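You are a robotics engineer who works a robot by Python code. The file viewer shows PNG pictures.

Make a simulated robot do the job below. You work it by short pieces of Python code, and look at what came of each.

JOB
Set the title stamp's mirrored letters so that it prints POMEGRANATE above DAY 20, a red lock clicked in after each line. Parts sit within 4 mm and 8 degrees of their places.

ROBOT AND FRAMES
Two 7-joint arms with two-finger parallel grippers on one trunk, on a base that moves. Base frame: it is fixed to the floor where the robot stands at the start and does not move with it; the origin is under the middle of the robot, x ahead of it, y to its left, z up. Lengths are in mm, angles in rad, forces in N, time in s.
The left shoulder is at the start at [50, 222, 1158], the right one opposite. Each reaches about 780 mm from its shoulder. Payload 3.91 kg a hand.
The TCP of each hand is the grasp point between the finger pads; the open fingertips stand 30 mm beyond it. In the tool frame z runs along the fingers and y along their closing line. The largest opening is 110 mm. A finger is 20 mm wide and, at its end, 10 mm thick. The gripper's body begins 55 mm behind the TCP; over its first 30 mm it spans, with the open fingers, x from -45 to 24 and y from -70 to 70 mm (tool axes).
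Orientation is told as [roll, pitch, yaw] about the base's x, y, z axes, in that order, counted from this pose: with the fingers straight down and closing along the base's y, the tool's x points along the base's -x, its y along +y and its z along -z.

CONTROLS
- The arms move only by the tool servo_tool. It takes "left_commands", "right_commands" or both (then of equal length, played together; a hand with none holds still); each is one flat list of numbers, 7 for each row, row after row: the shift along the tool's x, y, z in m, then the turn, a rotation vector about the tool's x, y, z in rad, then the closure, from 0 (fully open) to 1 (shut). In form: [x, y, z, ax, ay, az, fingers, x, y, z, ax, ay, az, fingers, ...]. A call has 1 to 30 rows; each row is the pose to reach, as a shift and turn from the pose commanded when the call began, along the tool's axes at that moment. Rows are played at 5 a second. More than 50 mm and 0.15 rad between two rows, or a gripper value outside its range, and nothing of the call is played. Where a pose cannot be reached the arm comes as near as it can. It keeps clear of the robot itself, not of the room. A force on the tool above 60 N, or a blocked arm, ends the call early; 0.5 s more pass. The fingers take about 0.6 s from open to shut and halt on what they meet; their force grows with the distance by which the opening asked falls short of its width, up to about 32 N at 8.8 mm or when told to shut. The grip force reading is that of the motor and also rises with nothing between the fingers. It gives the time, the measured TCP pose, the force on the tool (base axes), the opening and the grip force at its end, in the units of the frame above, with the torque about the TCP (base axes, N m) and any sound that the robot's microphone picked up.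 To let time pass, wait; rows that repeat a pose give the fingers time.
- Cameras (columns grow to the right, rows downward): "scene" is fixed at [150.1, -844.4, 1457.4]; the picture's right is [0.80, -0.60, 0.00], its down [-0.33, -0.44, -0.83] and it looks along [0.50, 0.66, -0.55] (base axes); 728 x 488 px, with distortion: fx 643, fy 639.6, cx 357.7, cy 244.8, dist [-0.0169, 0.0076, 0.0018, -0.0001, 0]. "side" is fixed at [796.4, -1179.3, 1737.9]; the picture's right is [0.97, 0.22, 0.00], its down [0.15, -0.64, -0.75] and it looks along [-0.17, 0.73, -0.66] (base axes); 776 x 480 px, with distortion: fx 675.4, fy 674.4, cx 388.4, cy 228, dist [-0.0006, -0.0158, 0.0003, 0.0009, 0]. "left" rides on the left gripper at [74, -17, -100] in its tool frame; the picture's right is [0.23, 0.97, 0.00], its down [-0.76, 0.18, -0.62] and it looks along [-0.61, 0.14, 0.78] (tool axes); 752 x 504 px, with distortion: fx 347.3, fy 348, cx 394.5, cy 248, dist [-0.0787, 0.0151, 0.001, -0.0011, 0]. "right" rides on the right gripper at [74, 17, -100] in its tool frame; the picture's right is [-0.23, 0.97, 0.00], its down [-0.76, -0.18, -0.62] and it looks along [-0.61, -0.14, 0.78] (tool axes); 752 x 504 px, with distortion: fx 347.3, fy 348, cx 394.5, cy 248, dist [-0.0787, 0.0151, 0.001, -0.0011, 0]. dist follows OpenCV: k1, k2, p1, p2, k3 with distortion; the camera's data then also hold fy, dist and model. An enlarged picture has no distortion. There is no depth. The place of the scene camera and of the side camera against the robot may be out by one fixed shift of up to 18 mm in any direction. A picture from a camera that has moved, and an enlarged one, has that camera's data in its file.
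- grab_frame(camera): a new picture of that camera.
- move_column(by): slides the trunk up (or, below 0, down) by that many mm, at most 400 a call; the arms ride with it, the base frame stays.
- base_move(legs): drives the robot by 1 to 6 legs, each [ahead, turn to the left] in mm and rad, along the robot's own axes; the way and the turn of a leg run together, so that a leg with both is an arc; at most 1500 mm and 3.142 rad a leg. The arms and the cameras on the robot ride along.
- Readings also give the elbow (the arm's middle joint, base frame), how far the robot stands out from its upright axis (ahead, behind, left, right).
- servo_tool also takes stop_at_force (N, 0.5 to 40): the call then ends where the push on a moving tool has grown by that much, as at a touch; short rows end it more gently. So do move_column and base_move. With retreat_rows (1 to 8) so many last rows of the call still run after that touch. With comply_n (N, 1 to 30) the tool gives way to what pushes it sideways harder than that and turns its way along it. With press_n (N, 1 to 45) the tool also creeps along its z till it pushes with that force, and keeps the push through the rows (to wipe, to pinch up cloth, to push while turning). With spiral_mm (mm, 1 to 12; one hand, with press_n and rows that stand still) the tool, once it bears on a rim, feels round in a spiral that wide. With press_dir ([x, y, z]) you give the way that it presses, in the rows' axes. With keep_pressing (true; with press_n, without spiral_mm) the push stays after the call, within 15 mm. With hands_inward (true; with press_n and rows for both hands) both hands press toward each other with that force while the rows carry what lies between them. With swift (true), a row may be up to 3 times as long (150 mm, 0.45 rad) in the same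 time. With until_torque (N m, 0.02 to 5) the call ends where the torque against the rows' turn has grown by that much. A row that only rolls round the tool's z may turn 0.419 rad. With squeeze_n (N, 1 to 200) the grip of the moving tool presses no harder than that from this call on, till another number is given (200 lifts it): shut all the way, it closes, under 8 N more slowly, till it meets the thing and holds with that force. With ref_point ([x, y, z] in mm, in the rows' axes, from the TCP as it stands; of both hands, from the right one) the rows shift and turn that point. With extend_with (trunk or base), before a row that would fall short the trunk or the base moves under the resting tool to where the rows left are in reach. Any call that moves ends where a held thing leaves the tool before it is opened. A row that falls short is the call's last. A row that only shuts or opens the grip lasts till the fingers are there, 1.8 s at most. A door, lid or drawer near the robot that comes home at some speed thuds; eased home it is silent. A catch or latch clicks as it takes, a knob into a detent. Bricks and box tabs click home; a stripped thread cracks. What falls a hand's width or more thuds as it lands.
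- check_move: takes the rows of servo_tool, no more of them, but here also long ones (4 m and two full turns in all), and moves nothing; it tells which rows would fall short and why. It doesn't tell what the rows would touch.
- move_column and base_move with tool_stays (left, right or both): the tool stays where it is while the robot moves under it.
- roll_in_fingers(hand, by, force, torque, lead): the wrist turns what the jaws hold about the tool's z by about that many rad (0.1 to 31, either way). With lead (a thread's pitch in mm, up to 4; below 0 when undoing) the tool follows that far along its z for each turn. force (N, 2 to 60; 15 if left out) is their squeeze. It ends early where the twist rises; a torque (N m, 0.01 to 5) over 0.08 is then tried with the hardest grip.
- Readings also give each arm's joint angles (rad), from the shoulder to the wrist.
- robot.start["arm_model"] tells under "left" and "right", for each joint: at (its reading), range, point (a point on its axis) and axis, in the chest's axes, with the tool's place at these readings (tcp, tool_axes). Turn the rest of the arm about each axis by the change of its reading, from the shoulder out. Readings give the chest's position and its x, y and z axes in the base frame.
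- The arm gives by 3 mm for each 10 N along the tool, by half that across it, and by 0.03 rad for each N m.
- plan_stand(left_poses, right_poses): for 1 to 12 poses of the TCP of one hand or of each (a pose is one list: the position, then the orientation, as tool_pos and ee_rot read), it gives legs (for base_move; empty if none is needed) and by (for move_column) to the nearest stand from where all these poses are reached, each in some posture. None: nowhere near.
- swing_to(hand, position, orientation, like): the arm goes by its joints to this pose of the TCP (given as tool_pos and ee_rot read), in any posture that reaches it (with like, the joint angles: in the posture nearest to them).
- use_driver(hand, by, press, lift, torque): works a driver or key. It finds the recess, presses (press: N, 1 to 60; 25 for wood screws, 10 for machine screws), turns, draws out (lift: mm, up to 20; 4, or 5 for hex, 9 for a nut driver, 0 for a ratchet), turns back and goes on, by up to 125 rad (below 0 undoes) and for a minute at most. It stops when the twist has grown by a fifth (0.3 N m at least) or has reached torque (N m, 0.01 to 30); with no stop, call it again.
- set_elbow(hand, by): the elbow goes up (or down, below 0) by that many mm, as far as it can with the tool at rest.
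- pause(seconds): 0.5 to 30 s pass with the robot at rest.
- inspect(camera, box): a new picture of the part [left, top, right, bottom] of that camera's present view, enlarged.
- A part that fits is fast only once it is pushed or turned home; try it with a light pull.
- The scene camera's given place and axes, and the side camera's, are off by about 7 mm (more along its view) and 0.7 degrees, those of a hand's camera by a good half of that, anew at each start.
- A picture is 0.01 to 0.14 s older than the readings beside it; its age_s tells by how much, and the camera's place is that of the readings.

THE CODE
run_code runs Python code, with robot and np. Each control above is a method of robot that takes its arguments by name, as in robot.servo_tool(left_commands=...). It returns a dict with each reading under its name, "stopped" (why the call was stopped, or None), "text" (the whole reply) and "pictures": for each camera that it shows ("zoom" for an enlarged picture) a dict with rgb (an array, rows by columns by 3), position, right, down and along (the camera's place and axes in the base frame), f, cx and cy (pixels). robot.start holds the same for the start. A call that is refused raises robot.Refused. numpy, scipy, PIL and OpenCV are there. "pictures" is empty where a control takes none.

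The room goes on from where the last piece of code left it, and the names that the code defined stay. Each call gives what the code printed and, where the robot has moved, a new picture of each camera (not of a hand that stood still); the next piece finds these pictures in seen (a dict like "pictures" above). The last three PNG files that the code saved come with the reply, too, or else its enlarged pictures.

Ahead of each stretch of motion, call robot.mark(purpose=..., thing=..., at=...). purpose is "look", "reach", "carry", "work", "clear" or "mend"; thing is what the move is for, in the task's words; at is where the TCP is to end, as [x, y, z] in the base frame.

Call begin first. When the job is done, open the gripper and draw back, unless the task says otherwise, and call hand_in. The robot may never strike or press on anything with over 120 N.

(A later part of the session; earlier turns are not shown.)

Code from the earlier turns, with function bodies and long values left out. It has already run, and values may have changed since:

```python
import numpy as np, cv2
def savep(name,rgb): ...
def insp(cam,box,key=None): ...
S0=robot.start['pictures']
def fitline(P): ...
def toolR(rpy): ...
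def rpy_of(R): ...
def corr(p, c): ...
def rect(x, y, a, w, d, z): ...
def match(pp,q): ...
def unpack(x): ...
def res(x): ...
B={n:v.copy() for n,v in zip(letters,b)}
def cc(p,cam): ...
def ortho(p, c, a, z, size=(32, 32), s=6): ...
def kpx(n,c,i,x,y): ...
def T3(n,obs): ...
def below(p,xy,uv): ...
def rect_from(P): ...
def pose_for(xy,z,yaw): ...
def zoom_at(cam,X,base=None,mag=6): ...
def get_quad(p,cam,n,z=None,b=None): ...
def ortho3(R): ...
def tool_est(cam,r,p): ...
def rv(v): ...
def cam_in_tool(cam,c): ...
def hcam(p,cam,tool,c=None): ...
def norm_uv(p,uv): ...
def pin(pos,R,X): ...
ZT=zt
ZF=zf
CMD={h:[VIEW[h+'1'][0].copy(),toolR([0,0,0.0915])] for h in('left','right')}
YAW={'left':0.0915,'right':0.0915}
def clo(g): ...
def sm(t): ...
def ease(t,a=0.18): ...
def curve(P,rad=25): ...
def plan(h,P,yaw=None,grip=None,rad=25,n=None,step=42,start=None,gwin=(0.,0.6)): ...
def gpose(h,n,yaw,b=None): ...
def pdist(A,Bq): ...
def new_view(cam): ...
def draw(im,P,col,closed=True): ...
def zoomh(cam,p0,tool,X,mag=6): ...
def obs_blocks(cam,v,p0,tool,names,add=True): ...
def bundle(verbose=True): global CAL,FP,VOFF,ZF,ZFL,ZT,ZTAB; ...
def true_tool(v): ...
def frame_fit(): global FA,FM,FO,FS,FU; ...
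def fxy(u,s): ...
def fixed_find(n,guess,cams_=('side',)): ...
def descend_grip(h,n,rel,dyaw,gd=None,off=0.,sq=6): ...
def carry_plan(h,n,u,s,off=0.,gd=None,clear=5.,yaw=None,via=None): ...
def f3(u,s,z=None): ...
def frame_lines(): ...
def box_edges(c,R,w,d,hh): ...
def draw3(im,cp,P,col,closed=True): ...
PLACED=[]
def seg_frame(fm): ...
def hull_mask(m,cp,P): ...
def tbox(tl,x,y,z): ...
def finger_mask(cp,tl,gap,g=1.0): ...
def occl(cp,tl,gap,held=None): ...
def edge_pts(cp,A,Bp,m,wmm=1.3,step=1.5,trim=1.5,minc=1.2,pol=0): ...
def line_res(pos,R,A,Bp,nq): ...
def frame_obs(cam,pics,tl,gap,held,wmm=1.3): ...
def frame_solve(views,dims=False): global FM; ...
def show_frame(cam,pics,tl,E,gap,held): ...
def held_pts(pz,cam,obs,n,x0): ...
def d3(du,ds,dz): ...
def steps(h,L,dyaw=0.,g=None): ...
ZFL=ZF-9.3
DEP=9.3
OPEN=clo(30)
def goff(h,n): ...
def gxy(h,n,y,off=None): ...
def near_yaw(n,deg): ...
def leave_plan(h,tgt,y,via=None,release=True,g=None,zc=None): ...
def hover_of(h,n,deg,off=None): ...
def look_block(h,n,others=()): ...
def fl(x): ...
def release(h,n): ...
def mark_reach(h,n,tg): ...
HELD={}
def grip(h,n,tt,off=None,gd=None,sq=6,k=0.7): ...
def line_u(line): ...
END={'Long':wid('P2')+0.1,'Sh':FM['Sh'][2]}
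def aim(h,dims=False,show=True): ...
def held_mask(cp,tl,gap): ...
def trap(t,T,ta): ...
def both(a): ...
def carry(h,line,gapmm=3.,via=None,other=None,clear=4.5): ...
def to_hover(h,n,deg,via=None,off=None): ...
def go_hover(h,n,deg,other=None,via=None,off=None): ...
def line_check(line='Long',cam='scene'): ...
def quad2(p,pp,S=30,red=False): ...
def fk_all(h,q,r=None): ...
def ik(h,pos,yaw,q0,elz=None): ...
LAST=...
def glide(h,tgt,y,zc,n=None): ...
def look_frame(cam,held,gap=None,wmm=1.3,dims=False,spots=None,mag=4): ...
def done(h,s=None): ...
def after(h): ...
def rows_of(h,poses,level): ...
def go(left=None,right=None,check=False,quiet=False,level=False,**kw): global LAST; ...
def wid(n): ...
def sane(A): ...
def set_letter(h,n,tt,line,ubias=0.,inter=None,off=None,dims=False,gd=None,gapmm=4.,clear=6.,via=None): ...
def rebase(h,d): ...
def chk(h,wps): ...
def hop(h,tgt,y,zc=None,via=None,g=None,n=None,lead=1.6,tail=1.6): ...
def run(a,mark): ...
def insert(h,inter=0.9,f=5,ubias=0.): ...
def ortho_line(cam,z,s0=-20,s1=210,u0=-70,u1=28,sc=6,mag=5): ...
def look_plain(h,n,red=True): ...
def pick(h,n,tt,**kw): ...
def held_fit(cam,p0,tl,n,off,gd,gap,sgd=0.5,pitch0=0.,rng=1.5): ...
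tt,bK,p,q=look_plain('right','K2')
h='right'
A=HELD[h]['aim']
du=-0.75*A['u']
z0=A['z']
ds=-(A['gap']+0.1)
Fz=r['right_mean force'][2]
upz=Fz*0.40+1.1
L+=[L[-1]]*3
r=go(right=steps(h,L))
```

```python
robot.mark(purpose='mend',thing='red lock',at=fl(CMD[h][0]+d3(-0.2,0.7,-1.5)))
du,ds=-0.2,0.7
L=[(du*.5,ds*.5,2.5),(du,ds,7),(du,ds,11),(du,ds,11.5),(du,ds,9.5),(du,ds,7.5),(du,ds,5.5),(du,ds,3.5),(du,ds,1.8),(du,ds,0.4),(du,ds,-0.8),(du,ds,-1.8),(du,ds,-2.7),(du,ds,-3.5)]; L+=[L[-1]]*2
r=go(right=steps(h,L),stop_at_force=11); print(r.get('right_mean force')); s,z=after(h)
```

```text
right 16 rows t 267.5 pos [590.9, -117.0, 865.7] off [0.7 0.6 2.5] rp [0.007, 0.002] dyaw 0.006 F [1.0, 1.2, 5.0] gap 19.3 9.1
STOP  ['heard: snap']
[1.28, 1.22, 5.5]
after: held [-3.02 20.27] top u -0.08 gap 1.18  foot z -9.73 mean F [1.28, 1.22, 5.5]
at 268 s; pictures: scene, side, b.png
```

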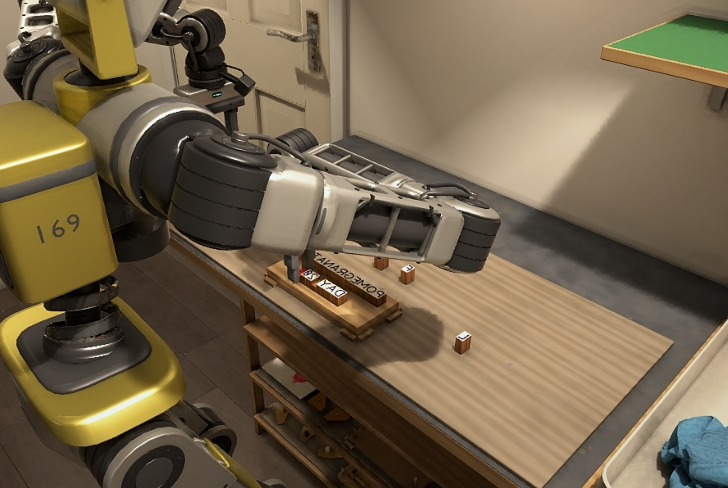

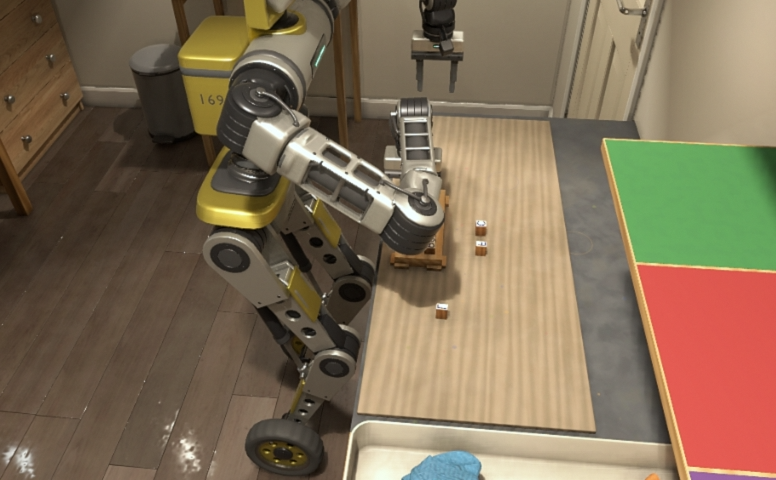

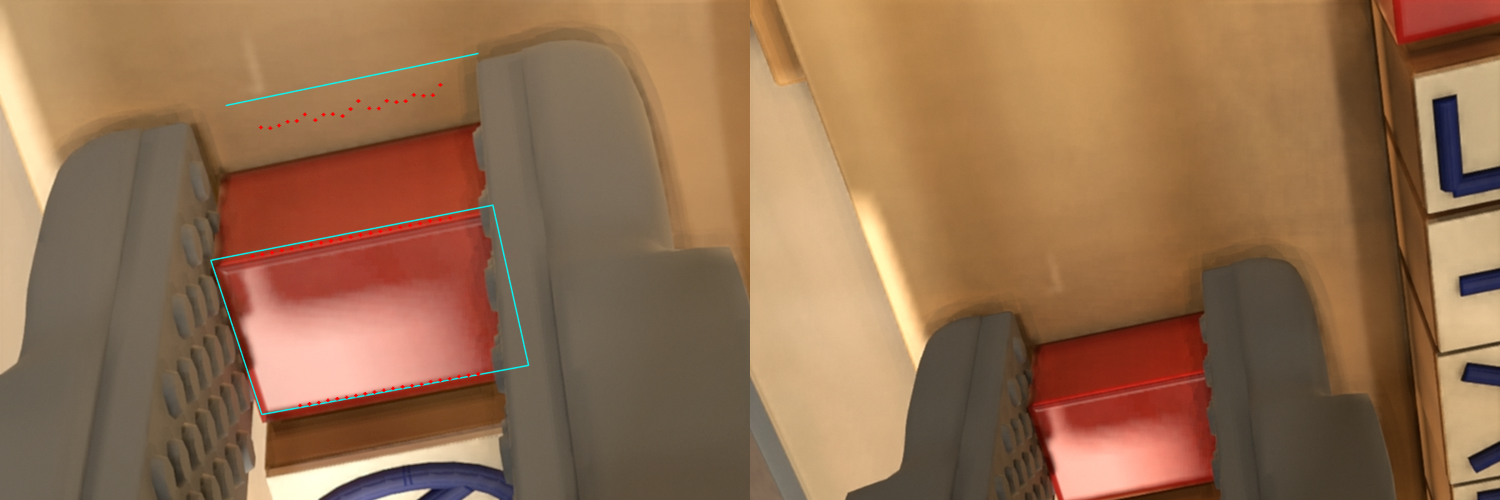

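```python
robot.mark(purpose='work',thing='red lock',at=fl(CMD[h][0]+[0,0,2.5]))
L=[(0.2,0.15,1.0),(0.35,0.3,1.8)]; L+=[L[-1]]*3
r=go(right=steps(h,L)); F1=r['right_mean force']; print(F1)
k=max(2.0,(5.5-F1[2])/1.8); dz=float(np.clip((F1[2]+1.2)/k,0,1.2)); print(k,dz)
if dz>0.1:
    r=go(right=steps(h,[(0,0,dz)]*5)); print(r['right_mean force'])
s,z=after(h)
```

```text
right 5 rows t 268.6 pos [590.9, -117.0, 865.7] off [0.4 0.3 0.7] rp [0.007, 0.002] dyaw 0.006 F [-0.1, 0.7, 2.7] gap 19.3 9.6
[0.49, 0.46, 2.92]
2.0 1.2
right 5 rows t 269.7 pos [590.9, -117.0, 865.7] off [ 0.4  0.3 -0.5] rp [0.005, 0.002] dyaw 0.005 F [0.5, -0.2, 0.1] gap 19.3 10.1
[0.35, 0.14, 0.41]
after: held [-3.02 20.26] top u -0.02 gap 1.19  foot z -9.73 mean F [0.35, 0.14, 0.41]
at 270 s; pictures: scene, side, b.png
```

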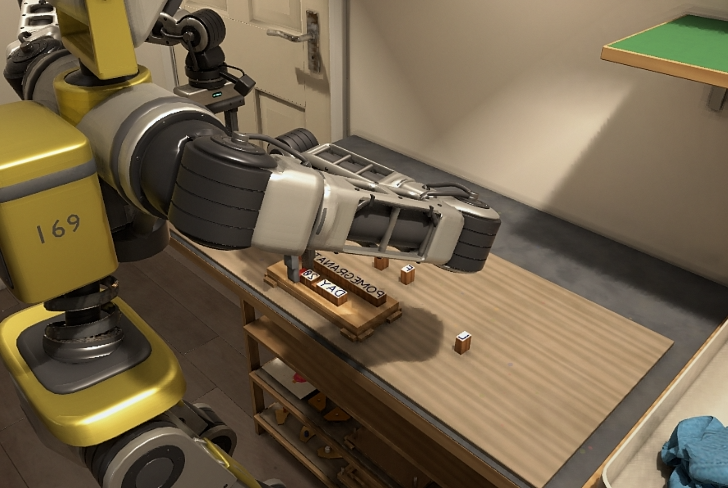

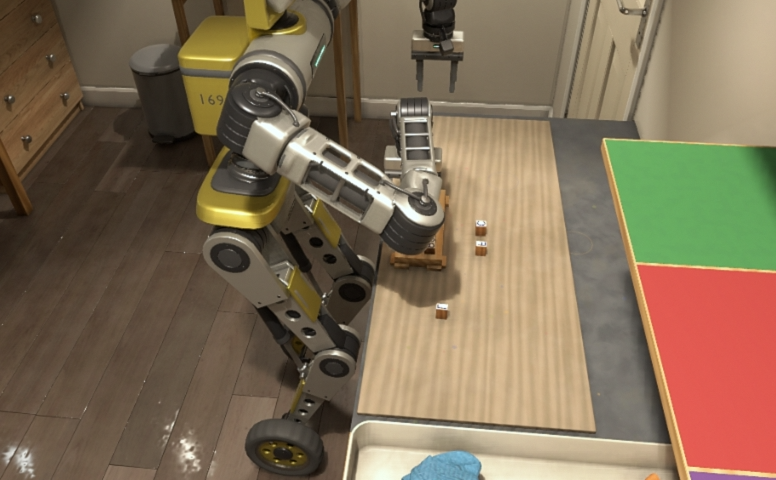

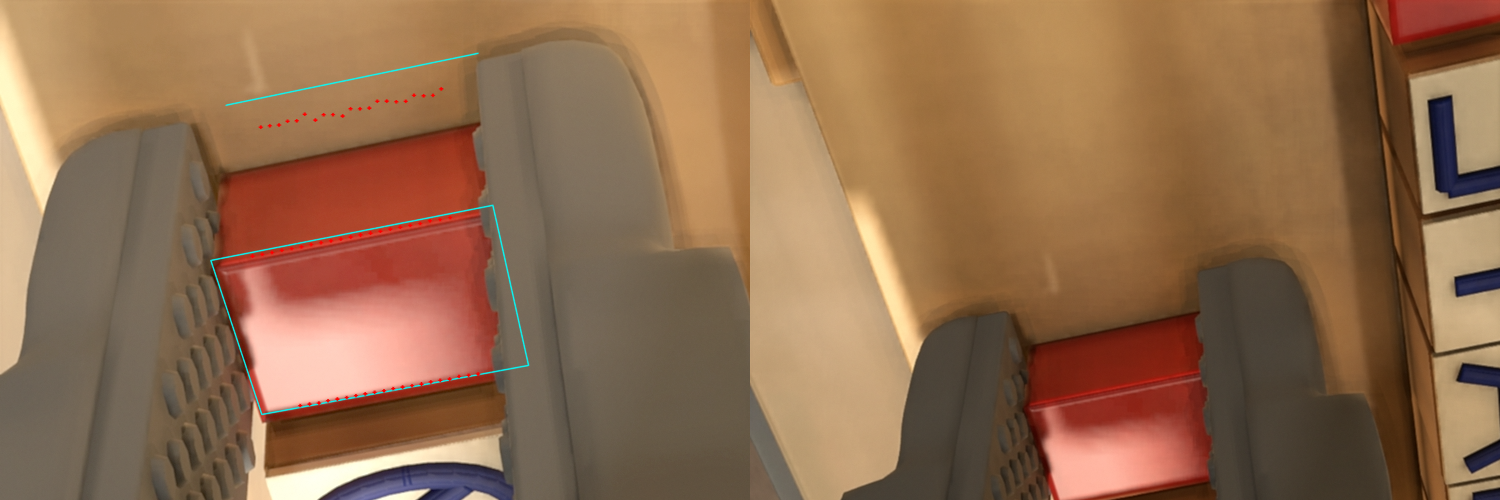

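```python
r=go(right=steps(h,[(0,0,0.8)]*5)); print(r['right_mean force']); s,z=after(h)
```

```text
right 5 rows t 270.8 pos [590.9, -117.0, 865.8] off [ 0.4  0.3 -1.2] rp [0.005, 0.002] dyaw 0.005 F [-0.1, -0.5, -4.1] gap 19.3 10.3
[0.31, 0.36, -2.6]
after: held [-3.02 20.25] top u -0.01 gap 1.20  foot z -9.73 mean F [0.31, 0.36, -2.6]
at 271 s; pictures: scene, side, b.png
```

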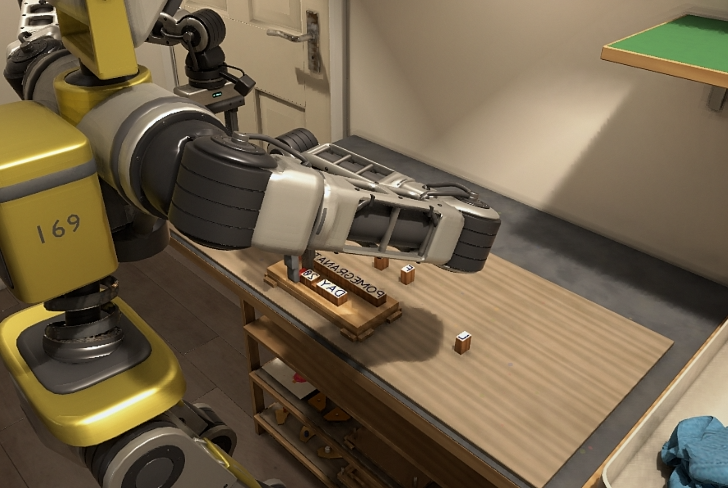

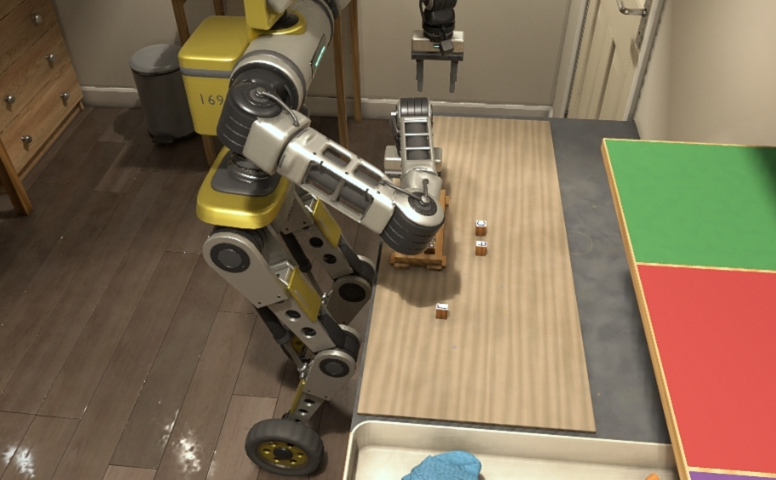

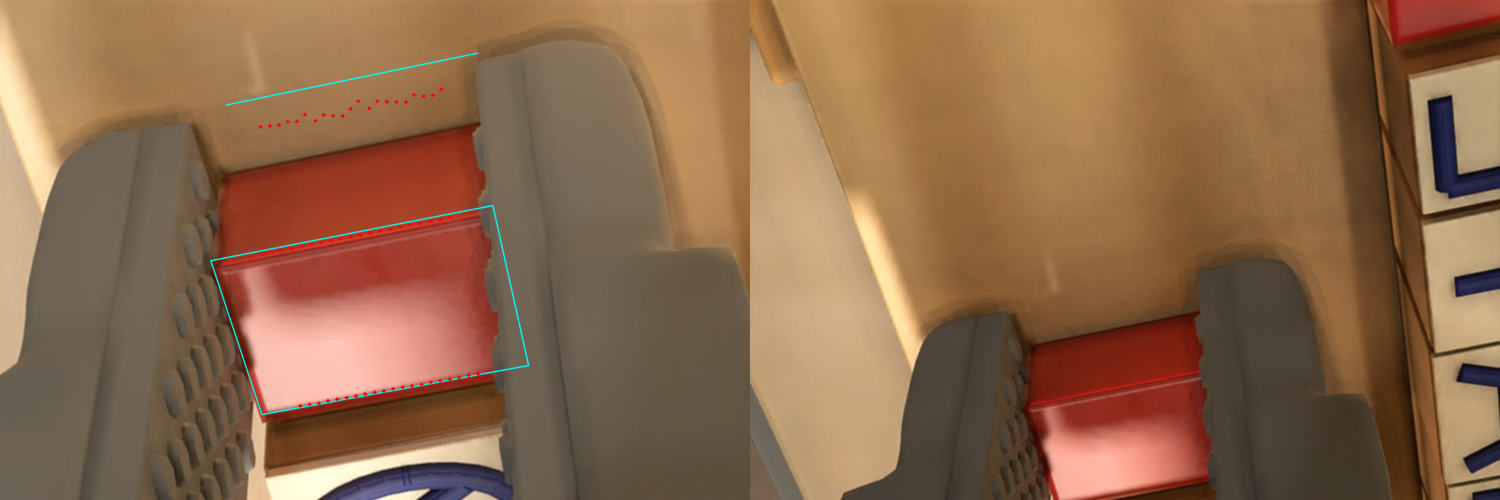

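```python
home=np.array([780.,-530.,905.])
robot.mark(purpose='clear',thing='red lock',at=fl(home))
p_=CMD[h][0]-[0,0,0.9]
r=go(right=[(p_,YAW[h],1.0),(p_,YAW[h],OPEN)])
c=FM['Sh'][3]-7; PLACED.append(('K2',line_u('Sh'),c))
r=run({'right':lambda k:hop('right',home,np.radians(-82.6),n=k,tail=0.,zc=ZT+72,g=clo(60))},lambda:None)
im,X=ortho_line('side',ZFL+26.6,s0=-25,s1=225); savep('a.png',np.vstack([im,im[:,::-1]]))
p=insp('side',[380,175,470,275]); savep('b.png',p['rgb'])
p=zoom_at('scene',f3(-20,95,ZF),base=S0['scene'],mag=4); savep('s.png',p['rgb'])
for n in('C','F','L'):
    fixed_find(n,B[n][:2]); print('   was',B[n][:2],np.degrees(B[n][2]))
```

```text
right 2 rows t 271.5 pos [591.0, -116.9, 865.8] off [ 0.5  0.4 -0.3] rp [0.005, 0.002] dyaw 0.005 F [-0.3, 0.6, -0.4] gap 30.7 0.0
right 14 rows t 274.8 pos [781.2, -530.0, 905.2] off [1.2 0.  0.2] rp [0.004, 0.005] dyaw 0.005 F [0.7, 0.3, 0.6] gap 59.5 0.1
C side [ 737.01 -145.96] -169.7072915148904 [16.84 19.71]
   was [ 736.95 -145.99] 10.581671377486282
F side [ 742.71 -195.43] -169.58682457597726 [222.3  251.96]
   was [ 744.54 -205.58] 6.87601808097931
L side [ 696.69 -383.02] -175.17740548146054 [12.46 19.5 ]
   was [ 696.67 -382.95] 4.881520791720903
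at 275 s; pictures: scene, right, side, a.png, b.png, s.png
```

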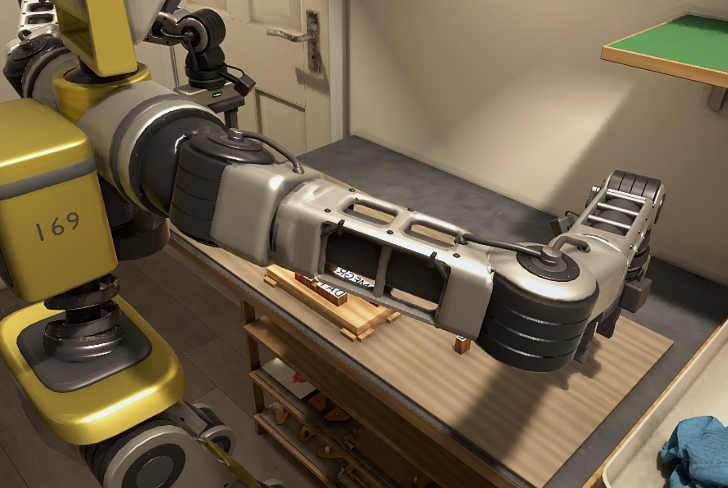

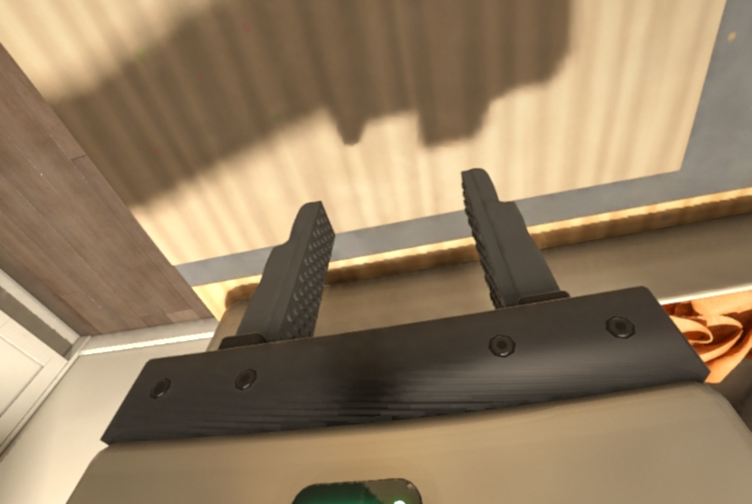

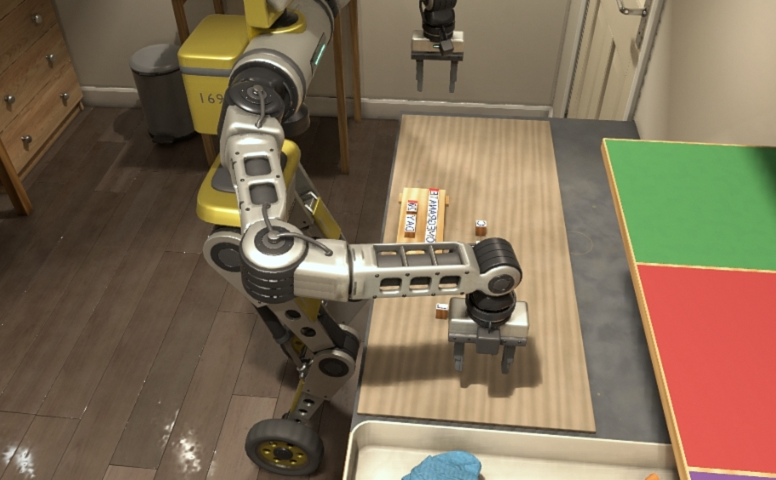

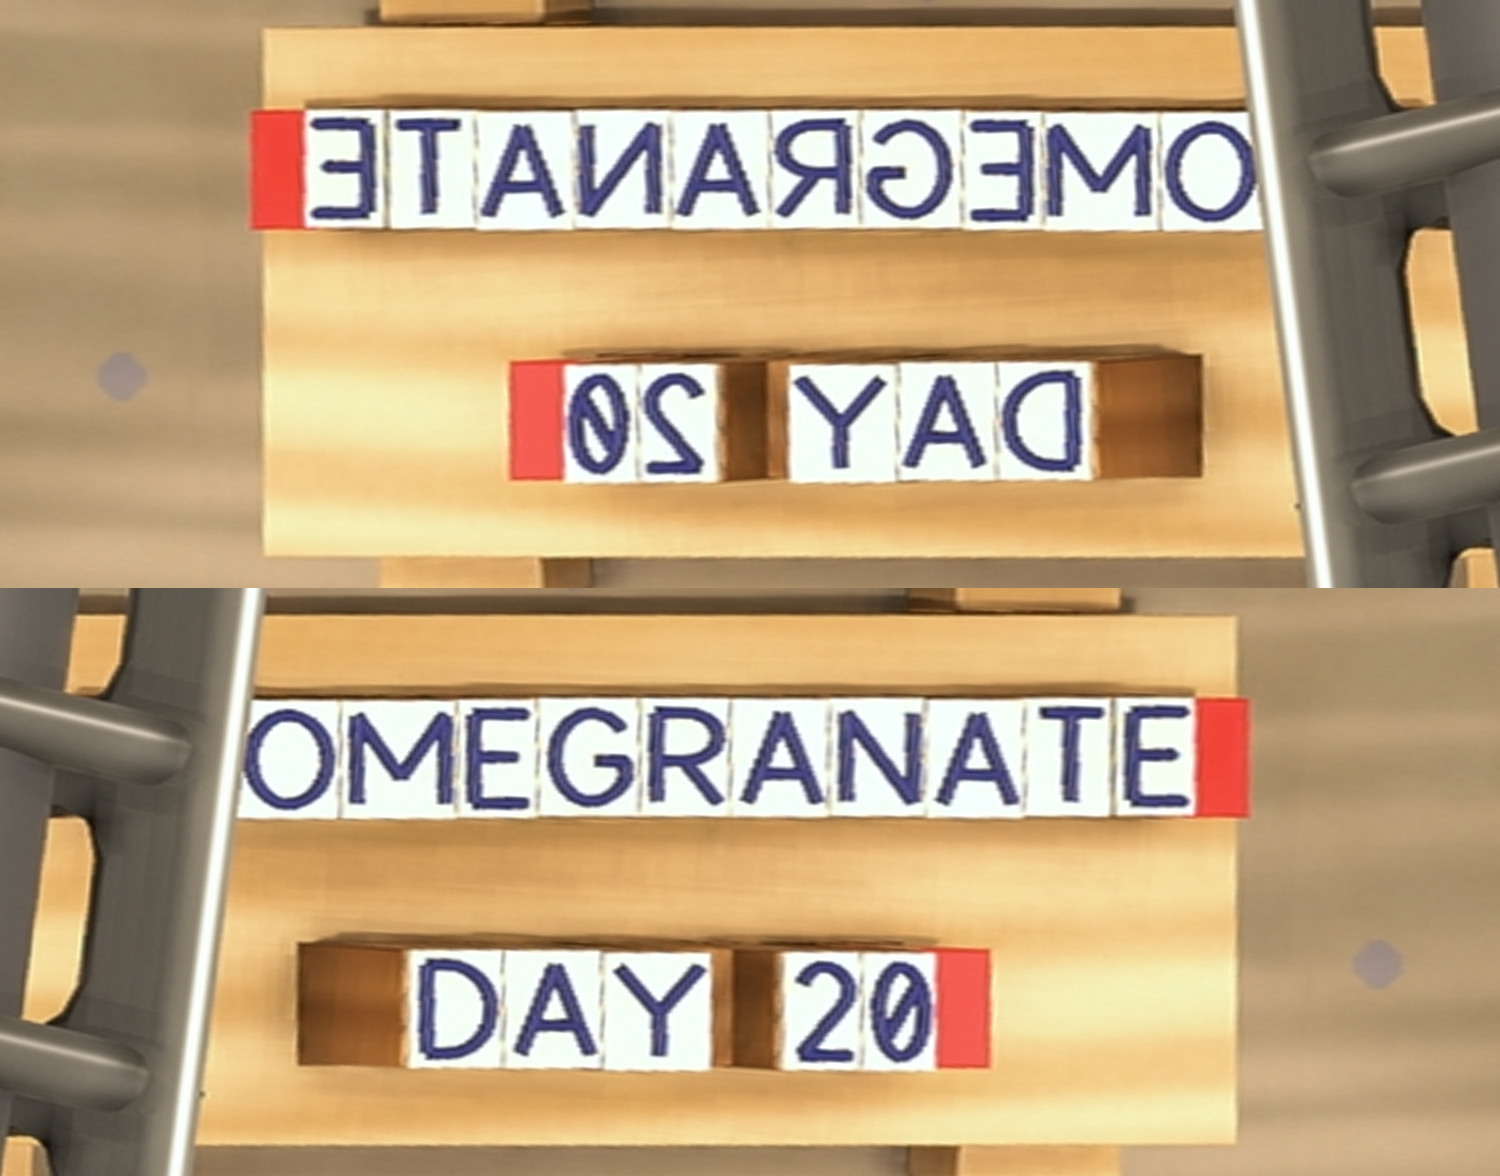

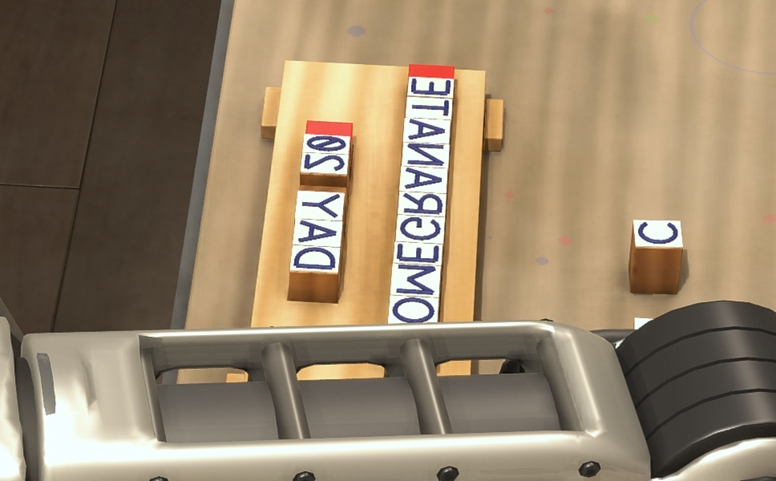

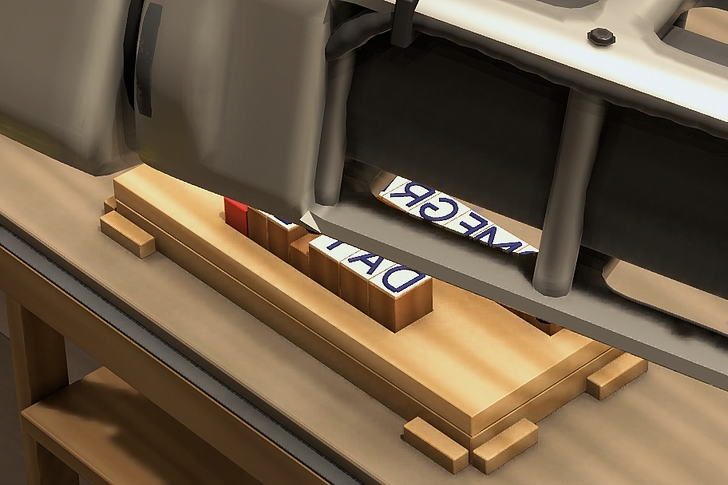

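```python
from PIL import Image
a = robot.grab_frame(camera="side")
b = robot.grab_frame(camera="scene")
Image.fromarray(a["pictures"]["side"]["rgb"]).save("final_side.png")
Image.fromarray(b["pictures"]["scene"]["rgb"]).save("final_scene.png")
print(a["text"][:1500])
```

```text
taken
at 275 s; pictures: final_side.png, final_scene.png
```

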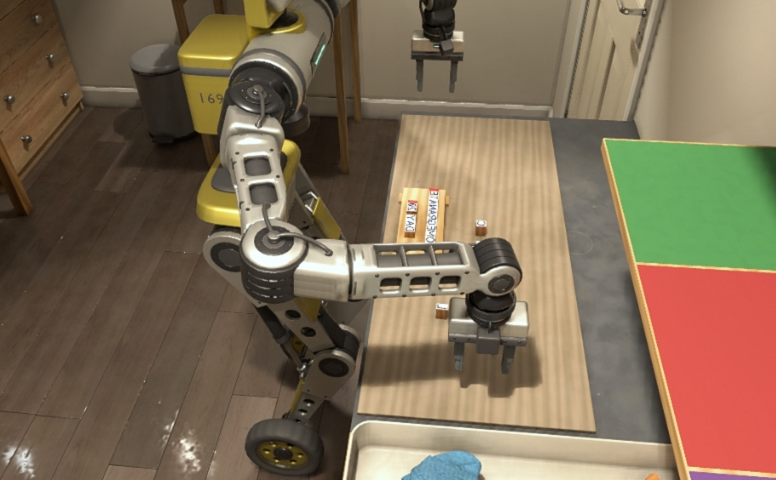

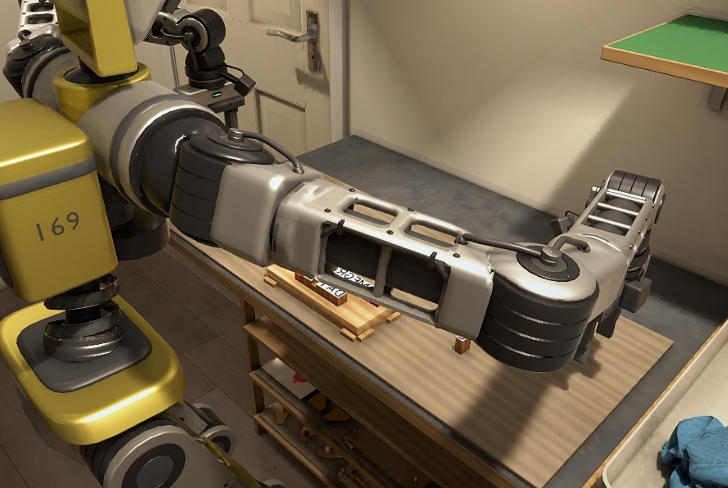

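Request:
hand_in()

```text
Handed in.
```

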